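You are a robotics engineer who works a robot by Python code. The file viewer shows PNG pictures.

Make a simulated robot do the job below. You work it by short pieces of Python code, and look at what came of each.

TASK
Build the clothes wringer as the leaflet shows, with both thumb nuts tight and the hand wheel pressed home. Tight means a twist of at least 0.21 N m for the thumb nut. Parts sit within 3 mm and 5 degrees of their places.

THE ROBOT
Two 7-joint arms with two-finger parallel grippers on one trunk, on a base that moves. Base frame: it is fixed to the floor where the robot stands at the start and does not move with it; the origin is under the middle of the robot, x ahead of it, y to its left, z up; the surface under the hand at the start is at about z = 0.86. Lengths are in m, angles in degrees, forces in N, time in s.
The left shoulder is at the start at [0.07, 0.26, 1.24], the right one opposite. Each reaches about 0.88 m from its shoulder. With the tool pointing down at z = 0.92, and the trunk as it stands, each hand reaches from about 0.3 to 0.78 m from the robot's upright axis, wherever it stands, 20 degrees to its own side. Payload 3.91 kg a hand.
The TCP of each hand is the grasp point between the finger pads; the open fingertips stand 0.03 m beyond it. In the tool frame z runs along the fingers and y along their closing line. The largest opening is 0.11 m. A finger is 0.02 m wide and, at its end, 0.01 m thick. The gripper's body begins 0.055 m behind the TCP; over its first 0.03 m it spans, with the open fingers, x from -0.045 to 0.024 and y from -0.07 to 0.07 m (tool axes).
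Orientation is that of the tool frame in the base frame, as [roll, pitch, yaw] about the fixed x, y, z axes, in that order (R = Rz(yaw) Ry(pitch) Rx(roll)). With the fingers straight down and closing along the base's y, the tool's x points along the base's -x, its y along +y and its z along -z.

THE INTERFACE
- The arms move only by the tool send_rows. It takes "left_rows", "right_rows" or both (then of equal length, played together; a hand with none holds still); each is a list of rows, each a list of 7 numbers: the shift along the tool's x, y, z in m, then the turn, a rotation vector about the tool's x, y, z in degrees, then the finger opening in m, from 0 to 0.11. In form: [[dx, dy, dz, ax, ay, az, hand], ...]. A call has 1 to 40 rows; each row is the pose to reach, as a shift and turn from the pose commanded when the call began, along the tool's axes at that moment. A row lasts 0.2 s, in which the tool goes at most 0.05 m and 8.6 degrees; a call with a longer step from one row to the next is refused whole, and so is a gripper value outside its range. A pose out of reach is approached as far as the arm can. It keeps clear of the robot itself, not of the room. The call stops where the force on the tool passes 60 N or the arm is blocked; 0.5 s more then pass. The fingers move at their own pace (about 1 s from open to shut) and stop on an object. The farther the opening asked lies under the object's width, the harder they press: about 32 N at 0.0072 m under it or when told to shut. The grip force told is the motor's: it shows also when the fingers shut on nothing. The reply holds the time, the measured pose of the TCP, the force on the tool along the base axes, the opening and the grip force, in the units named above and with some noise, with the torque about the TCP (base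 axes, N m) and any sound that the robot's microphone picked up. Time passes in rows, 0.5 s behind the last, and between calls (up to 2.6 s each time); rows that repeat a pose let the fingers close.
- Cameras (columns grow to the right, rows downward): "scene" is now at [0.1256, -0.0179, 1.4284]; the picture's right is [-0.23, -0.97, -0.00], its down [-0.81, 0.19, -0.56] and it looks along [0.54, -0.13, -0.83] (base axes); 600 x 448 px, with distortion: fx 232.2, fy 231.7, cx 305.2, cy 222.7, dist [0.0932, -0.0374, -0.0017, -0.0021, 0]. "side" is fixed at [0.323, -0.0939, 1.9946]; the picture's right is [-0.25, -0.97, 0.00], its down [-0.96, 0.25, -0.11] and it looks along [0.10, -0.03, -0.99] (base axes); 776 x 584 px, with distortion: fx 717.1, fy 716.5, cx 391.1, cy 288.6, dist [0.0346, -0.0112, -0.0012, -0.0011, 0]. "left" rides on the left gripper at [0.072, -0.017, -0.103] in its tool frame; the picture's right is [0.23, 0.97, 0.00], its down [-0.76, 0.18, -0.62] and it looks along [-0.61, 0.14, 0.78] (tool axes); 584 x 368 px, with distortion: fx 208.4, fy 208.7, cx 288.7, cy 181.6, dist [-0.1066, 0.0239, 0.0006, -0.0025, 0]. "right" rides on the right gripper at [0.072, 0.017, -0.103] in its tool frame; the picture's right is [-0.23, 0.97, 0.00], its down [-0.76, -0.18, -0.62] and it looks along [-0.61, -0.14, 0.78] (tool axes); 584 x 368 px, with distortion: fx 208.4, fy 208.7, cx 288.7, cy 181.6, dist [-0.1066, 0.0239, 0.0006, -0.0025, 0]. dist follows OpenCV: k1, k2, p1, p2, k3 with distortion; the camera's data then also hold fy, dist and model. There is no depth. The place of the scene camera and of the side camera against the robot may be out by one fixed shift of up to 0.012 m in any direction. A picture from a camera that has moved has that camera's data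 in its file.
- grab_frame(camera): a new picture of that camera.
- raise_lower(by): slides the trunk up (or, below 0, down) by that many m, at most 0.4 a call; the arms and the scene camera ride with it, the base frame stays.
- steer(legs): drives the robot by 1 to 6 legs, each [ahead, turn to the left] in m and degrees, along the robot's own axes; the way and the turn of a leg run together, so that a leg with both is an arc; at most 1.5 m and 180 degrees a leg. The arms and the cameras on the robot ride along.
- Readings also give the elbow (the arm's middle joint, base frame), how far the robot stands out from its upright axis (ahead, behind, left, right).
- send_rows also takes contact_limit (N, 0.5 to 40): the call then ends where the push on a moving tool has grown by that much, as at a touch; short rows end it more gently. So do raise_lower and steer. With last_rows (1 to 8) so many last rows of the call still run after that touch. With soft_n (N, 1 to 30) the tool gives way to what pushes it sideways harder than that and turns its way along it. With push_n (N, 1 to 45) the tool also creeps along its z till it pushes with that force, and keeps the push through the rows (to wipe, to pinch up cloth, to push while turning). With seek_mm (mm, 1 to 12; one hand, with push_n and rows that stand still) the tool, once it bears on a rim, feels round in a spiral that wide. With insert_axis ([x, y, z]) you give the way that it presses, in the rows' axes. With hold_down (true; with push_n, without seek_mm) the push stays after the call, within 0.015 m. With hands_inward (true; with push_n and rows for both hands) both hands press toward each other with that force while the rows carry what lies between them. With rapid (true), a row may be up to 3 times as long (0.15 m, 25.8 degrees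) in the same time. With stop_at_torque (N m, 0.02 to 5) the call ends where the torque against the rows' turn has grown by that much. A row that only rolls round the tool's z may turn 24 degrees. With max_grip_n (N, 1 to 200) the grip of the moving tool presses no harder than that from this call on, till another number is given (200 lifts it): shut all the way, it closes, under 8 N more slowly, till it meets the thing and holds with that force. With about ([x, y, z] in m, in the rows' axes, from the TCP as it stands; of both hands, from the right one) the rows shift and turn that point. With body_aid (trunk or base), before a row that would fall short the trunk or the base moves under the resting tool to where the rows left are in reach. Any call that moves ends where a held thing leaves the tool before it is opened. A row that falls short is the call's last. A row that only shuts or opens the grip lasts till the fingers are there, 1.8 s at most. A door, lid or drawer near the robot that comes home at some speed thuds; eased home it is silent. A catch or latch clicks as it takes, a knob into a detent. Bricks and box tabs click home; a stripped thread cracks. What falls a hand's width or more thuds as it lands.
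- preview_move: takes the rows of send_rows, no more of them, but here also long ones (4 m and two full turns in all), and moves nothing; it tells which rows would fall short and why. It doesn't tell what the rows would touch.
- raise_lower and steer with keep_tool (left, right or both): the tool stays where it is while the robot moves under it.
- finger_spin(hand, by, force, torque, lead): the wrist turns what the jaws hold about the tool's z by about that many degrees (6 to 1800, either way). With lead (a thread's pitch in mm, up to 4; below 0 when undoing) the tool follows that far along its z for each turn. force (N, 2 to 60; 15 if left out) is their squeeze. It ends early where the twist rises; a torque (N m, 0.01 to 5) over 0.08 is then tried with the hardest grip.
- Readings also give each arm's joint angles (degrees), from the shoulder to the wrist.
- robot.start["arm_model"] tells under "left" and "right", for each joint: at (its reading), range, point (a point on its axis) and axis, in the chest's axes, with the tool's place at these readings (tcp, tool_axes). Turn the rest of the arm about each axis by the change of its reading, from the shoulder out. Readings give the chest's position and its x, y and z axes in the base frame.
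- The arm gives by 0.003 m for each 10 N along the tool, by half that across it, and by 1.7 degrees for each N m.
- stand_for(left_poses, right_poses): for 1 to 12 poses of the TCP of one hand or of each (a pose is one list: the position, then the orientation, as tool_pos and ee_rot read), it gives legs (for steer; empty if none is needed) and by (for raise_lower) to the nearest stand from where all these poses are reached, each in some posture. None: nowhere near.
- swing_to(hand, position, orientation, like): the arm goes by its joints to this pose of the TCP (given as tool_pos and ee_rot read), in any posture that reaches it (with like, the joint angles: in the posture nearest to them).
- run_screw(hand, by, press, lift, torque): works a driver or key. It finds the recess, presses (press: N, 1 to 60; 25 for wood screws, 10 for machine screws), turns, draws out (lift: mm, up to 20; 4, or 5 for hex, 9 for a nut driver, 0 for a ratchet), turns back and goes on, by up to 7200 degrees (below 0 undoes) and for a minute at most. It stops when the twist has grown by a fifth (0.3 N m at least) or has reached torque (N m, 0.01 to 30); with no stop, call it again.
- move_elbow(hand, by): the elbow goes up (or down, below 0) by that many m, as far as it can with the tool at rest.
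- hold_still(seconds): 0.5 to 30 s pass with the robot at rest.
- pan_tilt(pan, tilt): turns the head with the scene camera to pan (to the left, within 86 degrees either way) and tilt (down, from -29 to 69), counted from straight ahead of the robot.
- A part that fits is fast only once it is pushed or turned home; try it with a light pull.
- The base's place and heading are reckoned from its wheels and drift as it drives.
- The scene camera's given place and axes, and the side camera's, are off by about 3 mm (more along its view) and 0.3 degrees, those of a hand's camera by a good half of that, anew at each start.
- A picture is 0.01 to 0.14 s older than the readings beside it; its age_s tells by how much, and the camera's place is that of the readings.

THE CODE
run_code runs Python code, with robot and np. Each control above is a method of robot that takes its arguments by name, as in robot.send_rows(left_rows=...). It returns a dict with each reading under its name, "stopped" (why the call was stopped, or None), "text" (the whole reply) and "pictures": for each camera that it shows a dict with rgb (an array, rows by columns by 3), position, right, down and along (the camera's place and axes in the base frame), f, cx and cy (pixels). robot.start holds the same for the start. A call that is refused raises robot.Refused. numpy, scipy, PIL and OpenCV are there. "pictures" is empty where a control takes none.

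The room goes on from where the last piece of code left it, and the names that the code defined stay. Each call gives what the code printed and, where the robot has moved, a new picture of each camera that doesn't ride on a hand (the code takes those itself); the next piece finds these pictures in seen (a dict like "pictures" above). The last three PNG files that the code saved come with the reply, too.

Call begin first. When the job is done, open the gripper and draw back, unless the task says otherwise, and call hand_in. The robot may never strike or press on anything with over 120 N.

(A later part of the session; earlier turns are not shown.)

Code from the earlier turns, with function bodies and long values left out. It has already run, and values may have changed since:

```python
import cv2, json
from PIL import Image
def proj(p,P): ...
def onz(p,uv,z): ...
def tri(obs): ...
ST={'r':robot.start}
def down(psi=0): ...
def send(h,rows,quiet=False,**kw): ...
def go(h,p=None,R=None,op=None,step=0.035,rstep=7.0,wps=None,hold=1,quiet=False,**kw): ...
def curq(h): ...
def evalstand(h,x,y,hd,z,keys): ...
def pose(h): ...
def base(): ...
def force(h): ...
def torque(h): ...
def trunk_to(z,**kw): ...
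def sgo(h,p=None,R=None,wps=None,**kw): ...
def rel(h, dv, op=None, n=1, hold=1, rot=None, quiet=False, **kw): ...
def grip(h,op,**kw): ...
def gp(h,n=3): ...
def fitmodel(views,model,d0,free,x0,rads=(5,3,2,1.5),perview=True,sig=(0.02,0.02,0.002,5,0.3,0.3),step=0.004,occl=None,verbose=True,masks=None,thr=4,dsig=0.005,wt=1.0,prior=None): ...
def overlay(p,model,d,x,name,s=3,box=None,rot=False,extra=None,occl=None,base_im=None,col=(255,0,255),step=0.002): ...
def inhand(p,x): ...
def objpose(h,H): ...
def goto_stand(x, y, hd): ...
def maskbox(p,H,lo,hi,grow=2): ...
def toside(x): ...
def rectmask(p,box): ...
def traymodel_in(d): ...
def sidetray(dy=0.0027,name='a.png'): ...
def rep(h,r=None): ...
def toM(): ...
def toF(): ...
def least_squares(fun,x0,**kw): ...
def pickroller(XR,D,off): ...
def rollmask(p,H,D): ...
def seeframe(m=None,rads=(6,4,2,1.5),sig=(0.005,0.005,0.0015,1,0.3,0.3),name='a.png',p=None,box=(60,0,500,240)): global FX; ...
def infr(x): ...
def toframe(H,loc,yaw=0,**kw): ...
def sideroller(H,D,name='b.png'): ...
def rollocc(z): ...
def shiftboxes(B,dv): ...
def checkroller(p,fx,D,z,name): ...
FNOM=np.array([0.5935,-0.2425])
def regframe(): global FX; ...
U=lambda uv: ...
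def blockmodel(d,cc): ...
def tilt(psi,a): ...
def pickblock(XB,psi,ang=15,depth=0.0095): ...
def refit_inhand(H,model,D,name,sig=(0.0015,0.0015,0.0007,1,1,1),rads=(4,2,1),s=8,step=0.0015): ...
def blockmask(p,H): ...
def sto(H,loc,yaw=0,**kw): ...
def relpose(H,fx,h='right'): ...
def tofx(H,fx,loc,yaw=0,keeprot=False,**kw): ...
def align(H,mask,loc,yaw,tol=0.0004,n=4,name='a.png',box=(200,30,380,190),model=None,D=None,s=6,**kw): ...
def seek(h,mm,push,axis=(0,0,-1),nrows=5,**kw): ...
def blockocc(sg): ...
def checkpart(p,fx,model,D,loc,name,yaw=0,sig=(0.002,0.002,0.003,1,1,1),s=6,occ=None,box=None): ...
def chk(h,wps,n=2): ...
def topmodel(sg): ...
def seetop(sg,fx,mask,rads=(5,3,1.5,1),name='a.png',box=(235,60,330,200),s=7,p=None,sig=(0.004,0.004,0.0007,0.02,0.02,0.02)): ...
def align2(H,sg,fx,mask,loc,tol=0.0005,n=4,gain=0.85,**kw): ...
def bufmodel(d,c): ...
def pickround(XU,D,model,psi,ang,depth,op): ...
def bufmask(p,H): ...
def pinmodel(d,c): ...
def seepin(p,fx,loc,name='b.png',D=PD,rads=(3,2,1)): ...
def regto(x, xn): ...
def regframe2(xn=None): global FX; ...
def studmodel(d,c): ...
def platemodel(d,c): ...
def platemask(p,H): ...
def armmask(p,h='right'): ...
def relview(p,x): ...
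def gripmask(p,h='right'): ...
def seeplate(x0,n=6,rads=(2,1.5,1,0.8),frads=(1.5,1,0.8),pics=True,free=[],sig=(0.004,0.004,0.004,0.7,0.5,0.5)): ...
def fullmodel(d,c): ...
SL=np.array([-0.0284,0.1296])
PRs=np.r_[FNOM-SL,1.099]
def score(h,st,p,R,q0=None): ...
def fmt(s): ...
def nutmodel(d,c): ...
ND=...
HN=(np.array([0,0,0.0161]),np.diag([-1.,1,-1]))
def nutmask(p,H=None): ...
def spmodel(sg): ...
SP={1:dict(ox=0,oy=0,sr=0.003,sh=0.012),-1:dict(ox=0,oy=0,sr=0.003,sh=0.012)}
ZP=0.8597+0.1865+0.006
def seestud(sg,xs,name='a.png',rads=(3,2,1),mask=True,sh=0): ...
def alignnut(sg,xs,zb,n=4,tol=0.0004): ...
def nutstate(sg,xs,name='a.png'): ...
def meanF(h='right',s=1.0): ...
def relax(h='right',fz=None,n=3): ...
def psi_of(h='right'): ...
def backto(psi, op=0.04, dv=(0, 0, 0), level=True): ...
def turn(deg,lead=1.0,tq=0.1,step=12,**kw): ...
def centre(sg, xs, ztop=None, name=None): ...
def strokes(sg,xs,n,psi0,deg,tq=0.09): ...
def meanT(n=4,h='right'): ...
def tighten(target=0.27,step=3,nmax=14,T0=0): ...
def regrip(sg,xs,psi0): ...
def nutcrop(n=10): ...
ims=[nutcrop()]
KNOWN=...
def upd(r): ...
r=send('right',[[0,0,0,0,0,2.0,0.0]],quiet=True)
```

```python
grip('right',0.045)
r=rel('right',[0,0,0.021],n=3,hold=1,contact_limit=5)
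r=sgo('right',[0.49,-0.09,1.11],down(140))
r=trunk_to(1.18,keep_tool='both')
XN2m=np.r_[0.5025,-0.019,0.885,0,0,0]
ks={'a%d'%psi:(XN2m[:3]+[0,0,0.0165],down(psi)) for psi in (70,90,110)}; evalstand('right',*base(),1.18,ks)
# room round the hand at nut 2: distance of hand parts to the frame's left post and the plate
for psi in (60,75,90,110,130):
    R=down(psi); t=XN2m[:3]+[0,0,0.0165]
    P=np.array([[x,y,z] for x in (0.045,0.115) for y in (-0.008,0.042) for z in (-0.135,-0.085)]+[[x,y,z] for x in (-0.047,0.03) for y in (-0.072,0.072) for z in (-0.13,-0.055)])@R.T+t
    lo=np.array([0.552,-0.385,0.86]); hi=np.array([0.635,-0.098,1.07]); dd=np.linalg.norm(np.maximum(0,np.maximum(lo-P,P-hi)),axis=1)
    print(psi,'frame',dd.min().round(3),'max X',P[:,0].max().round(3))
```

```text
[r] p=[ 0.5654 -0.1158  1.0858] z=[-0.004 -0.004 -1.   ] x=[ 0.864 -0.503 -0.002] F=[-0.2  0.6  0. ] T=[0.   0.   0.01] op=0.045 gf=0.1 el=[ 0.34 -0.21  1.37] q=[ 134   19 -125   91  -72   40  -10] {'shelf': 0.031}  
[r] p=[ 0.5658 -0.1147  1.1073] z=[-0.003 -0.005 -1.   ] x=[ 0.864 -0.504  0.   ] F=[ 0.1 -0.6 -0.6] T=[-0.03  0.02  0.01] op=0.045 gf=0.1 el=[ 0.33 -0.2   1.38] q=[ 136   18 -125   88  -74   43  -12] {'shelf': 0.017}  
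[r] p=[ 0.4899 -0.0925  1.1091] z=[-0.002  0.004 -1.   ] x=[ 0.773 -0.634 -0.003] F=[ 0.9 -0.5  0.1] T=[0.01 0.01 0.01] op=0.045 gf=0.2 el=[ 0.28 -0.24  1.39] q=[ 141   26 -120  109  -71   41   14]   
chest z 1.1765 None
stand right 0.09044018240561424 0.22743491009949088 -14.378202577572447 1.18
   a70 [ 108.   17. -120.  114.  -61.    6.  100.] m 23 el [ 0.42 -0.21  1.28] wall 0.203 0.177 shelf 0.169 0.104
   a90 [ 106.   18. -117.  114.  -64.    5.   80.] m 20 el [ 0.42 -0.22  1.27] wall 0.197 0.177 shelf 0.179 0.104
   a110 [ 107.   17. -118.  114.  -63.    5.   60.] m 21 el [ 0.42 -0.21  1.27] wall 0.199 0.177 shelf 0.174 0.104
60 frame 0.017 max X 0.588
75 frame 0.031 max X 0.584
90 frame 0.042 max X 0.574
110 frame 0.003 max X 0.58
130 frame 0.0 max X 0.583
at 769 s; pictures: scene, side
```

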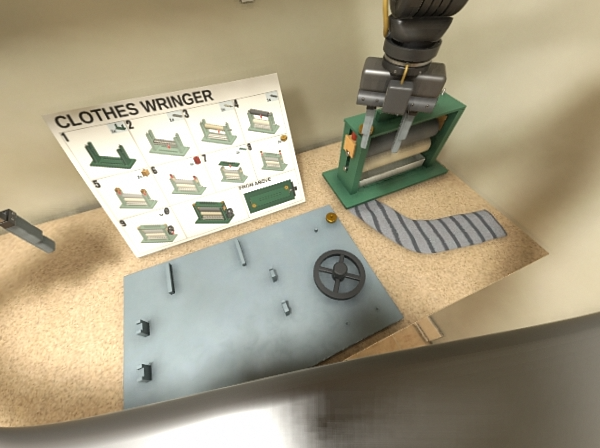

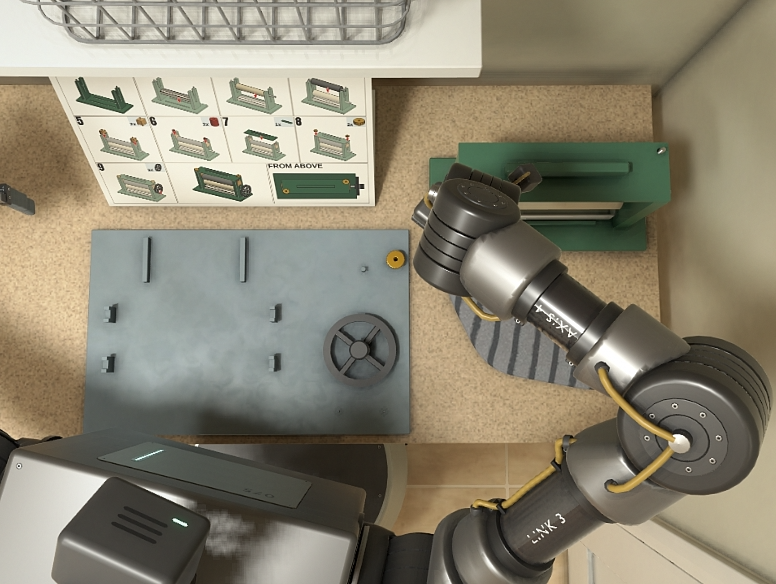

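```python
r=sgo('right',wps=[([0.48,-0.02,1.08],down(88)),(XN2m[:3]+[0,0,0.08],down(88))],hold=1)
r=go('right',XN2m[:3]+[0,0,0.038],down(88),op=0.045,hold=3,contact_limit=5)
v=gp('right',4); d,X=fitmodel([v],nutmodel,ND,[],XN2m,rads=(4,2,1),sig=(0.003,0.003,0.0005,.01,.01,.01),step=0.001); XN2m=X[0]*[1,1,1,0,0,0]
r=go('right',XN2m[:3]+[0,0,0.0162],down(88),hold=3,contact_limit=5)
for i in range(3):
    v=gp('right',4); d,X=fitmodel([v],nutmodel,ND,[],XN2m,rads=(3,2,1),sig=(0.003,0.003,0.0005,.01,.01,.01),step=0.001); XN2m=X[0]*[1,1,1,0,0,0]
    e=inhand(v,XN2m)[0]; print(e)
    if abs(e[0])<0.0005 and abs(e[1])<0.0008: break
    rel('right',pose('right')[1]@(e*[0.85,0.85,0]),hold=2,quiet=True)
grip('right',0.0)
r=rel('right',[0,0,0.05],n=5,hold=2)
H_=refit_inhand(HN,nutmodel,ND,'a.png',sig=(0.0015,0.0015,0.0004,.01,1,1),rads=(2,1),s=10,step=0.001); print(H_)
```

```text
[r] p=[ 0.5045 -0.0202  0.9653] z=[-0.002 -0.005 -1.   ] x=[-0.04  -0.999  0.005] F=[0.6 0.2 0.8] T=[-0.01 -0.02 -0.04] op=0.045 gf=0.1 el=[ 0.4  -0.21  1.33] q=[ 116   17 -118  115  -62   15   83]   
[r] p=[ 0.5019 -0.0167  0.9216] z=[ 0.002  0.002 -1.   ] x=[-0.036 -0.999 -0.002] F=[-0.4 -0.6  0.6] T=[ 0.01  0.02 -0.01] op=0.045 gf=0.0 el=[ 0.41 -0.21  1.3 ] q=[ 111   17 -119  115  -61    9   83]   
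{} n [79] mad 0.28 [[ 0.503  -0.0176  0.8851 -0.      0.     -0.    ]]
[r] p=[ 0.5024 -0.0186  0.9019] z=[ 0.002  0.002 -1.   ] x=[-0.036 -0.999 -0.002] F=[ 0.1 -0.3  0.5] T=[ 0.01  0.01 -0.03] op=0.045 gf=0.2 el=[ 0.42 -0.21  1.28] q=[ 108   16 -120  114  -60    6   82]   
{} n [90] mad 0.28 [[ 0.502  -0.0181  0.8854 -0.      0.0001 -0.    ]]
[-0.0004  0.0004  0.0165]
[r] p=[ 0.503  -0.0174  0.9023] z=[ 0.002  0.002 -1.   ] x=[-0.036 -0.999 -0.002] F=[ 0.1 -0.2  0.5] T=[ 0.01  0.   -0.01] op=0.0258 gf=31.9 el=[ 0.41 -0.21  1.28] q=[ 108   17 -120  114  -60    6   82]   
[r] p=[ 0.5013 -0.0196  0.9514] z=[ 0.002  0.002 -1.   ] x=[-0.036 -0.999 -0.002] F=[ 0.2  0.7 -0.3] T=[0.   0.02 0.01] op=0.0258 gf=31.8 el=[ 0.4  -0.21  1.32] q=[ 114   18 -118  116  -62   12   83]   
{} n [56] mad 0.2 [[ 0.5012 -0.0185  0.9354 87.9216 -0.1424 -0.5445]]
in hand [-0.001   0.0001  0.016 ] change [-0.0001  0.001   0.0001 -0.     -0.0424 -0.4445]
(array([-0.001 ,  0.0001,  0.016 ]), array([[-1.    ,  0.    ,  0.0078],
       [ 0.    ,  1.    ,  0.0007],
       [-0.0078,  0.0007, -1.    ]]))
at 779 s; pictures: scene, side, a.png
```

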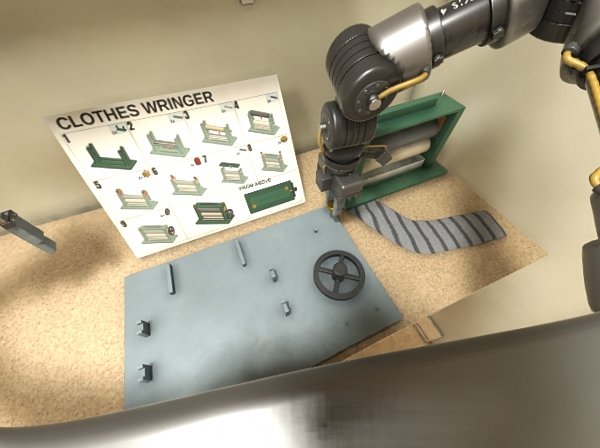

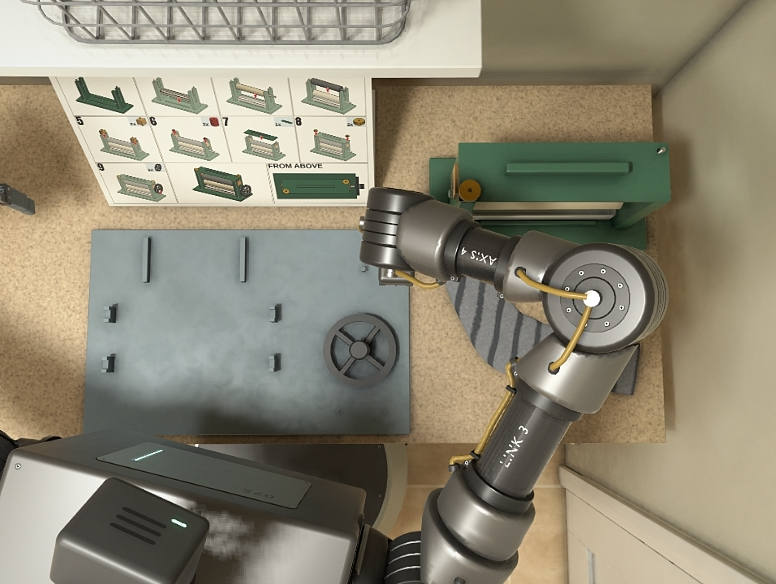

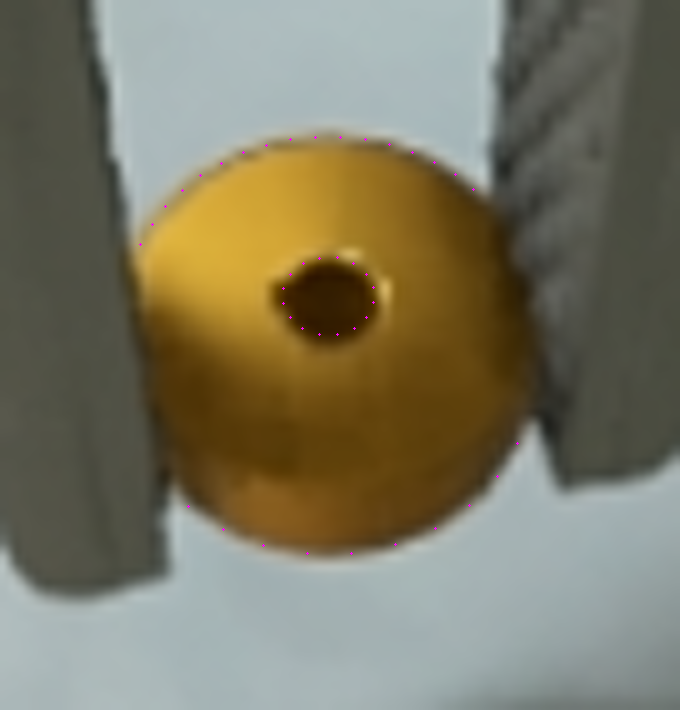

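```python
HN=(np.array([-0.0008,0,0.016]),np.diag([-1.,1,-1]))
r=sgo('right',wps=[([0.48,-0.02,1.05],down(88)),([0.47,-0.10,1.125],down(120)),([0.52,-0.24,1.13],down(170))])
b=base(); pl,Rl=pose('left')
for z in (1.30,1.34,1.38):
    print(z,'left',fmt(score('left',(*b,z),pl,Rl,curq('left'))))
    for psi in (155,200,255):
        for dz in (0.006,-0.014): print('   right',psi,dz,fmt(score('right',(*b,z),PRs+[0,0,dz],down(psi))))
```

```text
[r] p=[ 0.5213 -0.2399  1.1306] z=[-0.003  0.001 -1.   ] x=[ 0.985 -0.17  -0.003] F=[-0.9 -0.  -1.1] T=[-0.04 -0.   -0.01] op=0.0257 gf=32.2 el=[ 0.28 -0.28  1.42] q=[ 139   32 -137   93  -72   40  -44]   
1.3 left q [ 116   68 -123  131  -77    1   -9] m 7 el [0.46 0.75 1.36] elwall 1.149 shelf 0.052 0.038
   right 155 0.006 q [ 107   23 -142   40  -72   44  -62] m 5 el [ 0.4  -0.26  1.38] elwall 0.156 shelf 0.163 0.158
   right 155 -0.014 q [ 106   24 -141   42  -69   42  -60] m 6 el [ 0.39 -0.26  1.37] elwall 0.151 shelf 0.170 0.166
   right 200 0.006 q [ 107   23 -142   40  -72   44 -107] m 5 el [ 0.4  -0.26  1.38] elwall 0.156 shelf 0.163 0.158
   right 200 -0.014 q [ 106   24 -141   42  -69   42 -105] m 6 el [ 0.39 -0.26  1.37] elwall 0.151 shelf 0.170 0.166
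   right 255 0.006 q [ 107   23 -142   40  -72   44 -162] m 5 el [ 0.4  -0.26  1.38] elwall 0.156 shelf 0.163 0.160
   right 255 -0.014 q [ 106   24 -141   42  -69   42 -160] m 6 el [ 0.39 -0.26  1.37] elwall 0.151 shelf 0.170 0.168
1.34 left q [ 109   67 -124  129  -72   -5  -11] m 12 el [0.47 0.75 1.38] elwall 1.144 shelf 0.039 0.024
   right 155 0.006 q [ 103   25 -137   40  -70   39  -62] m 10 el [ 0.4  -0.26  1.4 ] elwall 0.148 shelf 0.166 0.159
   right 155 -0.014 q [ 101   25 -137   41  -68   38  -60] m 10 el [ 0.4  -0.27  1.39] elwall 0.146 shelf 0.171 0.158
   right 200 0.006 q [ 103   25 -137   40  -70   39 -107] m 10 el [ 0.4  -0.26  1.4 ] elwall 0.148 shelf 0.166 0.159
   right 200 -0.014 q [ 101   25 -137   41  -68   38 -105] m 10 el [ 0.4  -0.27  1.39] elwall 0.146 shelf 0.171 0.158
   right 255 0.006 q [ 103   25 -137   40  -70   39 -162] m 10 el [ 0.4  -0.26  1.4 ] elwall 0.148 shelf 0.166 0.165
   right 255 -0.014 q [ 101   25 -137   41  -68   38 -160] m 10 el [ 0.4  -0.27  1.39] elwall 0.146 shelf 0.171 0.170
1.38 left q [  98   67 -119  125  -70  -10  -14] m 14 el [0.47 0.75 1.39] elwall 1.137 shelf 0.032 0.011
   right 155 0.006 q [  98   25 -133   38  -69   35  -63] m 14 el [ 0.4  -0.26  1.41] elwall 0.146 shelf 0.167 0.138
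   right 155 -0.014 q [  96   25 -133   37  -67   35  -62] m 14 el [ 0.4  -0.26  1.39] elwall 0.146 shelf 0.170 0.127
   right 200 0.006 q [  98   25 -133   38  -69   35 -108] m 14 el [ 0.4  -0.26  1.41] elwall 0.146 shelf 0.167 0.138
   right 200 -0.014 q [  96   25 -133   37  -67   35 -107] m 14 el [ 0.4  -0.26  1.39] elwall 0.146 shelf 0.170 0.127
   right 255 0.006 q [  98   25 -133   38  -69   35 -163] m 14 el [ 0.4  -0.26  1.41] elwall 0.146 shelf 0.167 0.165
   right 255 -0.014 q [  96   25 -133   37  -67   35 -162] m 14 el [ 0.4  -0.26  1.39] elwall 0.146 shelf 0.170 0.166
at 782 s; pictures: scene, side
```

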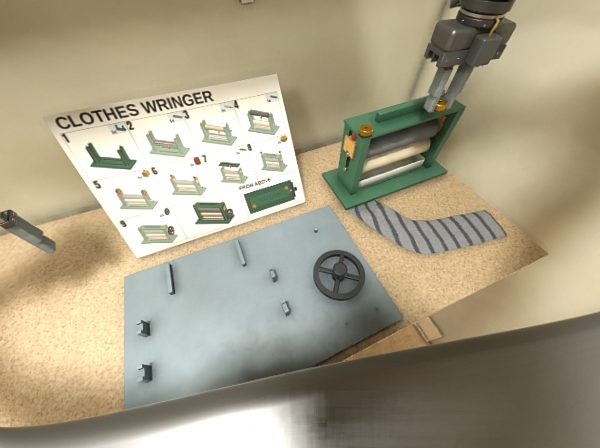

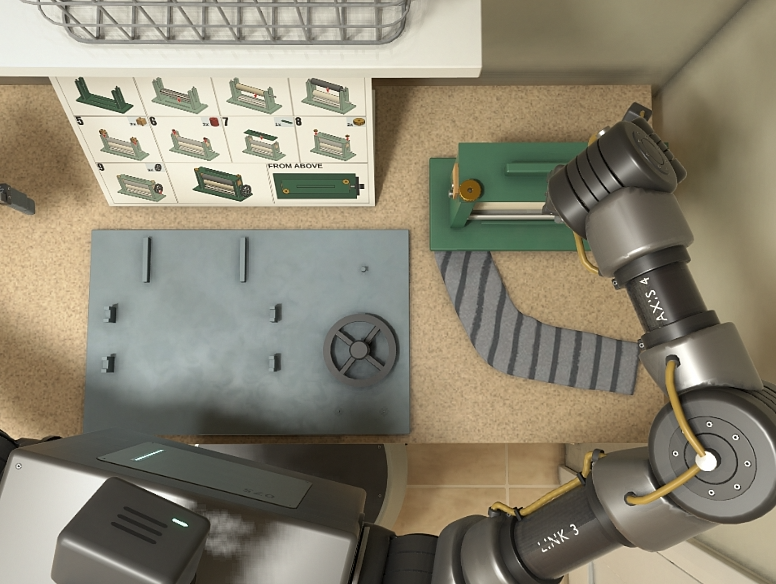

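```python
for P in ([0.47,0.66,1.02],[0.45,0.72,1.02],[0.42,0.76,1.02],[0.50,0.62,1.0],[0.48,0.70,1.0]):
    for z in (1.177,1.34): print(P,z,fmt(score('left',(*b,z),np.array(P),Rl,curq('left'))))
```

```text
[0.47, 0.66, 1.02] 1.177 None
[0.47, 0.66, 1.02] 1.34 q [ 48  95 -65 132 -75  -9 -33] m 9 el [0.32 0.83 1.35] elwall 1.241 shelf 0.101 0.101
[0.45, 0.72, 1.02] 1.177 None
[0.45, 0.72, 1.02] 1.34 q [ 31 106 -62 127 -58  -6 -47] m 17 el [0.29 0.83 1.41] elwall 1.242 shelf 0.116 0.116
[0.42, 0.76, 1.02] 1.177 None
[0.42, 0.76, 1.02] 1.34 q [ 27 113 -70 124 -45  -3 -56] m 20 el [0.27 0.82 1.45] elwall 1.235 shelf 0.140 0.139
[0.5, 0.62, 1.0] 1.177 None
[0.5, 0.62, 1.0] 1.34 q [ 79  85 -97 130 -77 -12 -26] m 7 el [0.38 0.81 1.32] elwall 1.217 shelf 0.102 0.102
[0.48, 0.7, 1.0] 1.177 None
[0.48, 0.7, 1.0] 1.34 q [ 47  97 -71 123 -68  -9 -45] m 16 el [0.31 0.83 1.36] elwall 1.244 shelf 0.113 0.113
at 782 s; pictures: none, as the robot has not moved
```

```python
r=trunk_to(1.28,keep_tool='both'); rep('left'); rep('right')
LPARK=(pl.copy(),Rl.copy())
r=sgo('left',[0.515,0.60,1.01],Rl)
r=trunk_to(1.345,keep_tool='both'); rep('left'); rep('right')
XSR=np.r_[FNOM-SL,ZP-0.0005,0,0,0]
SRV=[]
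for dx,dy,psi in [(-0.03,0.02,180),(-0.025,-0.0,215)]:
    r=sgo('right',XSR[:3]+[dx,dy,0.012+0.034+0.008],down(psi),hold=3,contact_limit=5); SRV.append(gp('right',4))
SP[-1].update(ox=0.0008,oy=0.001,sh=0.0124)
SP[-1],X=fitmodel(SRV,spmodel(-1),SP[-1],['ox','oy'],XSR,rads=(6,4,3,2,1),sig=(0.004,0.004,0.001,0.5,0.15,0.15),masks=[nutmask(v) for v in SRV],step=0.001,thr=3)
for i in range(2): overlay(SRV[i],spmodel(-1),SP[-1],X[i],'ab'[i]+'.png',5,box=(170,0,400,200),rot=True,step=0.002)
```

```text
chest z 1.2775 None
[l] p=[0.5521 0.5437 1.0376] z=[-0.     0.003 -1.   ] x=[0.995 0.101 0.   ] F=[0.3 0.5 0. ] T=[ 0.01  0.   -0.01] op=0.11 gf=0.1 el=[0.46 0.74 1.39] q=[ 131   63 -140  131  -70    5   -9]   
[r] p=[ 0.5214 -0.2403  1.1299] z=[-0.003  0.001 -1.   ] x=[ 0.985 -0.172 -0.003] F=[-0.  -0.6  0.3] T=[ 0.    0.02 -0.01] op=0.0257 gf=32.0 el=[ 0.29 -0.3   1.46] q=[ 130   35 -137  100  -64   28  -37]   
[l] p=[0.5146 0.5989 1.0122] z=[-0.     0.003 -1.   ] x=[0.995 0.101 0.   ] F=[ 1.  -0.9  0.4] T=[ 0.   -0.02 -0.02] op=0.11 gf=0.1 el=[0.4  0.79 1.32] q=[ 128   79 -135  134  -80    0  -17]   
chest z 1.3423 None
[l] p=[0.5147 0.5994 1.0119] z=[-0.     0.003 -1.   ] x=[0.995 0.101 0.   ] F=[0.6 1.1 0.9] T=[-0.01  0.05  0.01] op=0.11 gf=0.2 el=[0.41 0.79 1.37] q=[ 117   77 -140  130  -68  -10  -22]   
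[r] p=[ 0.5215 -0.2392  1.1307] z=[-0.003  0.001 -1.   ] x=[ 0.985 -0.172 -0.003] F=[-0.   0.5 -1.3] T=[0.02 0.   0.01] op=0.0257 gf=31.8 el=[ 0.31 -0.31  1.49] q=[ 122   36 -138  101  -59   21  -35]   
[r] p=[ 0.5937 -0.3535  1.109 ] z=[ 0.003 -0.    -1.   ] x=[ 1.    -0.003  0.003] F=[-0.3 -0.2 -0.3] T=[-0.01 -0.02 -0.02] op=0.0257 gf=32.8 el=[ 0.36 -0.3   1.43] q=[ 108   32 -132   60  -68   29  -77] {'wall': 0.049}  
[r] p=[ 0.5942 -0.3716  1.1033] z=[-0.001  0.001 -1.   ] x=[0.819 0.574 0.   ] F=[-0.2 -0.6 -0.2] T=[ 0.02 -0.04 -0.02] op=0.0257 gf=31.7 el=[ 0.36 -0.3   1.41] q=[ 106   31 -134   54  -68   31 -116] {'wall': 0.035}  
{'ox': 1.6, 'oy': -0.2} n [1055, 425] mad 0.27 
[[ 0.6189 -0.3715  1.0529 -0.1655  0.3579 -0.0356]
 [ 0.6222 -0.3692  1.0532  1.2976 -0.0015 -0.0184]]
at 796 s; pictures: scene, side, a.png, b.png
```

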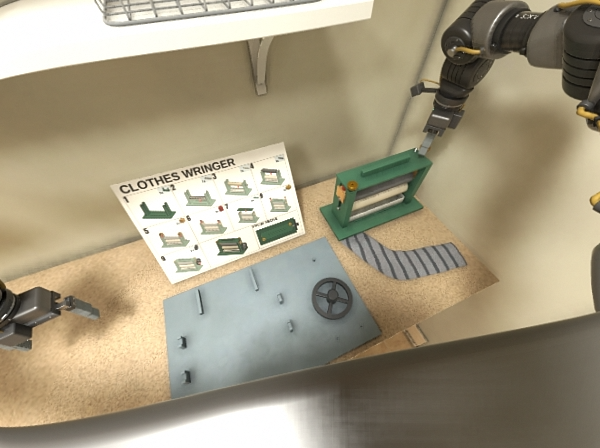

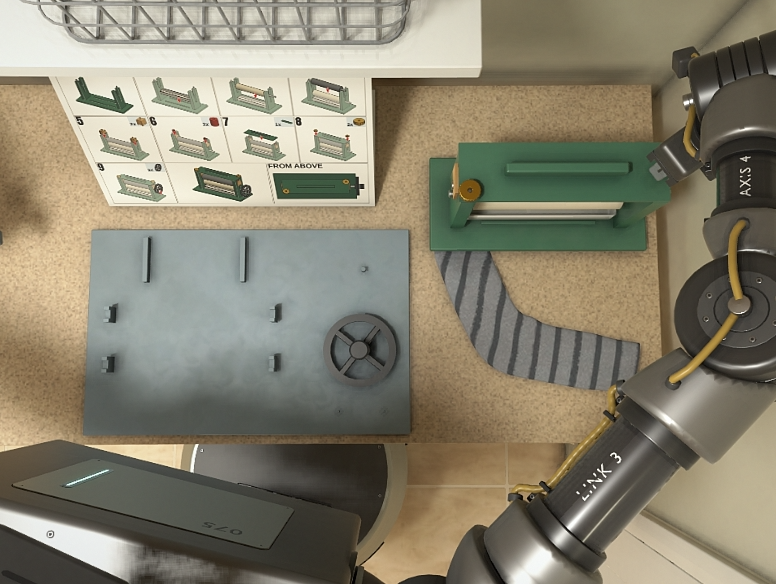

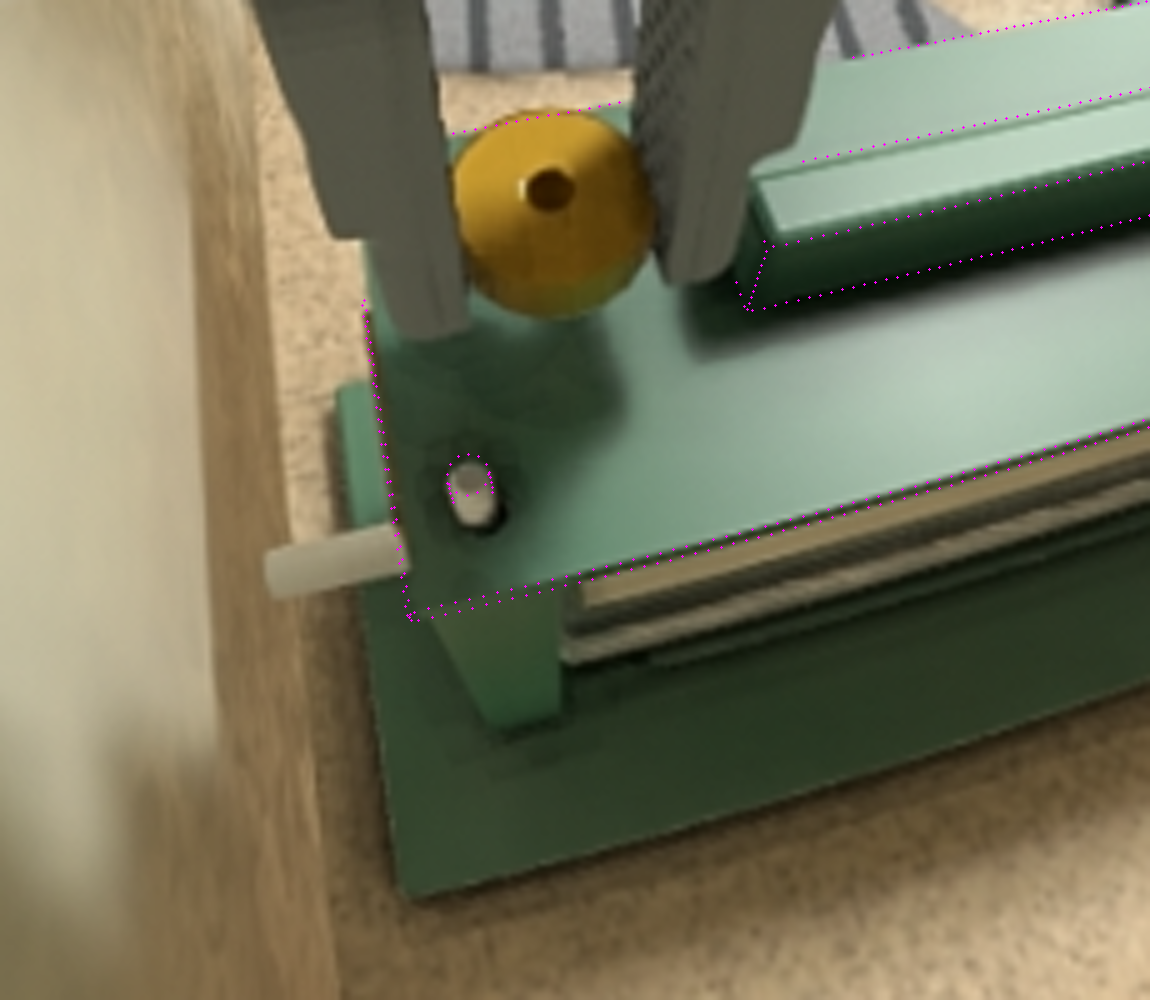

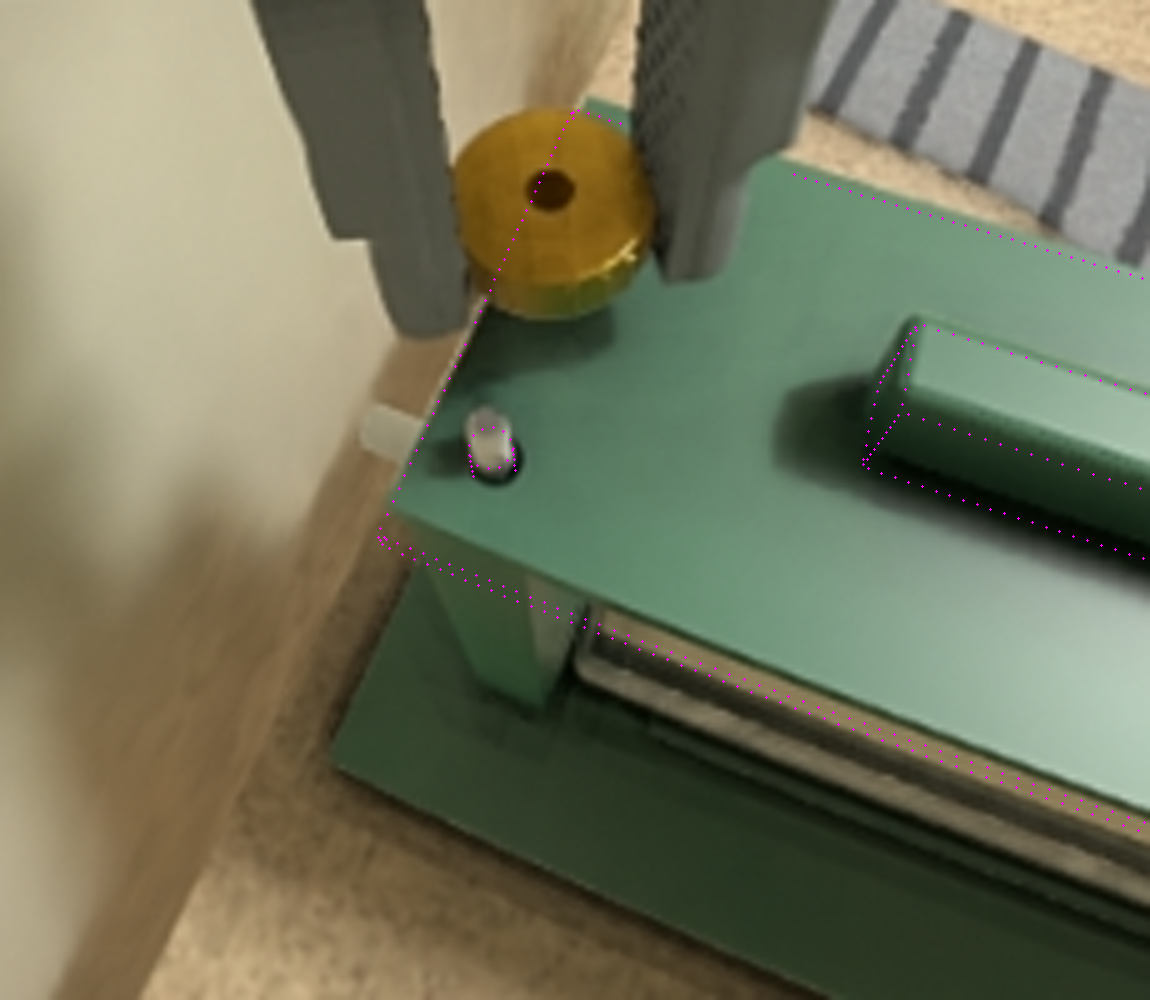

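```python
tips=[np.array([[305.5,104.1]]),np.array([[302.7,115.1]])]
x0=[]
for v,uv in zip(SRV,tips):
    P=onz(v,uv,ZP+0.0132)[0]; print(P); x0.append(np.r_[P[:2],ZP-0.0003,-0.1,0,0])
print(tri(list(zip(SRV,tips))))
SP[-1].update(ox=0.0007,oy=0.001,sh=0.0124)
SP[-1],X=fitmodel(SRV,spmodel(-1),SP[-1],['ox','oy'],np.array(x0),rads=(2,1.5,1,0.8),sig=(0.002,0.002,0.001,0.4,0.15,0.15),masks=[nutmask(v) for v in SRV],step=0.001,thr=3)
for i in range(2): overlay(SRV[i],spmodel(-1),SP[-1],X[i],'ab'[i]+'.png',5,box=(170,0,400,200),rot=True,step=0.002)
```

```text
[ 0.6194 -0.3713  1.0654]
[ 0.6192 -0.3716  1.0654]
(array([ 0.6197, -0.3713,  1.0665]), [array([[0. , 0.2]]), array([[ 0.1, -0.2]])])
{'ox': 0.3, 'oy': -0.2} n [976, 737] mad 0.16 
[[ 0.6203 -0.3714  1.053  -0.1573  0.3429 -0.0591]
 [ 0.6196 -0.3708  1.0533 -0.1271  0.2062 -0.232 ]]
at 796 s; pictures: a.png, b.png
```

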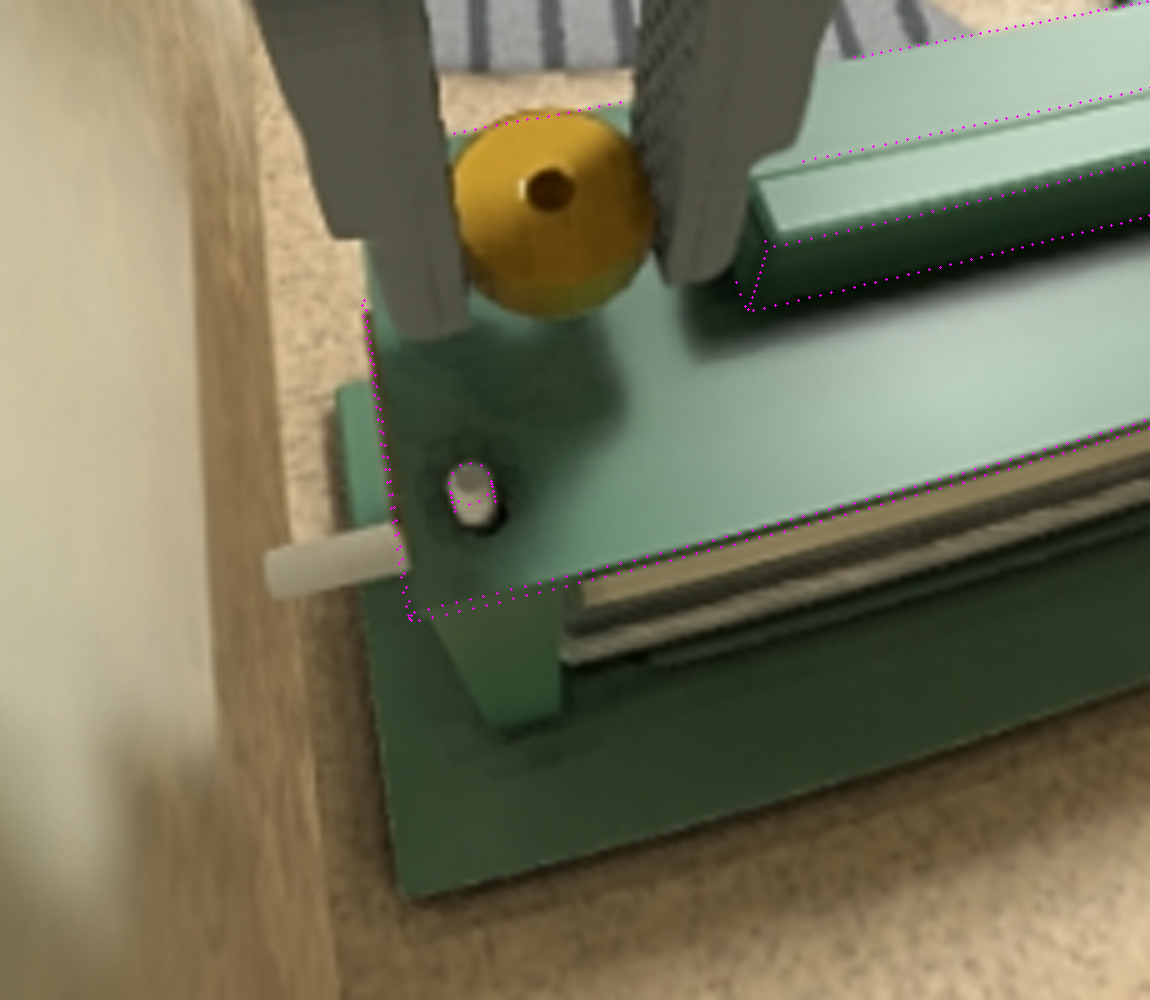

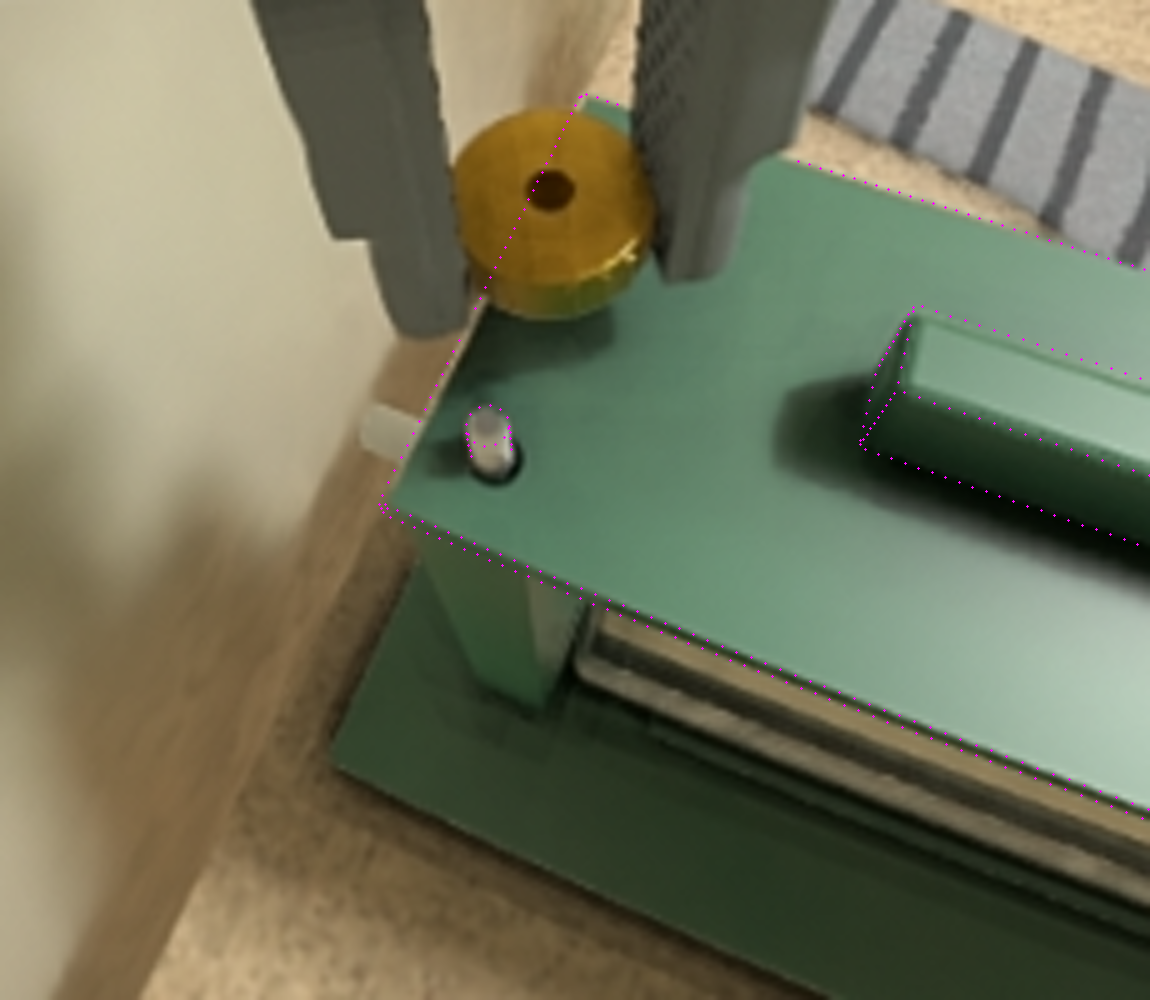

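```python
XSR=X[1]*[1,1,1,1,0,0]
r=sgo('right',XSR[:3]+[0.0005,0.0004,0.0135+0.034+0.004],down(215),hold=3,contact_limit=5)
def seestud(sg,xs,name='a.png',rads=(2,1.5,1),mask=True,sh=0):
    v=gp('right',4); D=dict(SP[sg],sh=sh)
    d,X=fitmodel([v],spmodel(sg),D,[],xs*[1,1,1,1,0,0],rads=rads,sig=(0.002,0.002,0.0007,0.3,0.1,0.1),masks=[nutmask(v)] if mask else None,step=0.001,thr=3,verbose=False)
    if name: overlay(v,spmodel(sg),D,X[0],name,5,box=(170,0,400,200),rot=True,step=0.002)
    return v,X[0]
XSR=alignnut(-1,XSR,0.0165); print(XSR)
Image.open('a.png').save('b.png')
r=seek('right',2,4); print(r['stopped'])
relax(fz=2,n=4)
XSR=nutstate(-1,XSR)
```

```text
[r] p=[ 0.6197 -0.3727  1.1062] z=[-0.001  0.001 -1.   ] x=[0.819 0.574 0.   ] F=[ 0.4 -0.2 -0.5] T=[-0.02 -0.   -0.02] op=0.0257 gf=31.9 el=[ 0.39 -0.26  1.4 ] q=[ 103   25 -139   42  -68   40 -120] {'wall': 0.034}  
  err [-1.02 -2.99  2.44] tool z [-0.001   0.0014 -1.    ]
  err [ 0.28  2.12 -0.09] tool z [-0.001   0.0014 -1.    ]
  err [ 4.32 -0.09  1.98] tool z [-0.001   0.0014 -1.    ]
  err [ 1.02 -0.56  2.54] tool z [-0.001   0.0014 -1.    ]
[ 0.6166 -0.3705  1.0495 -0.0499  0.0059  0.1496]
   >> the right tool went since the first touch: [0.0019, -0.0015, -0.008]
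[r] p=[ 0.6196 -0.3712  1.0893] z=[-0.001  0.004 -1.   ] x=[0.819 0.574 0.002] F=[-0.2  1.2 -0.6] T=[-0.01 -0.04  0.01] op=0.0253 gf=32.3 el=[ 0.39 -0.26  1.39] q=[ 102   24 -138   41  -67   39 -119] {'wall': 0.035} STOP:stopped in row 5 (right hand): it sank and bears again, or is held from two sides; the commanded pose is now t the right tool went since the first touch: [0.0019, -0.0015, -0.008]
stopped in row 5 (right hand): it sank and bears again, or is held from two sides; the commanded pose is now the measured one
F [-1.22 -0.19  0.02]
F [-0.83 -0.83  2.51]
F [-2.41  0.72  0.35]
F [-0.55 -0.89  2.44]
TCP rel stud mm [ 4.6  0.2 40.9] nut top rel stud [ 4.4 -0.2 25.8] nut in hand [-0.4  0.3 15.2] psi 215.0
at 812 s; pictures: scene, side, b.png, a.png
```

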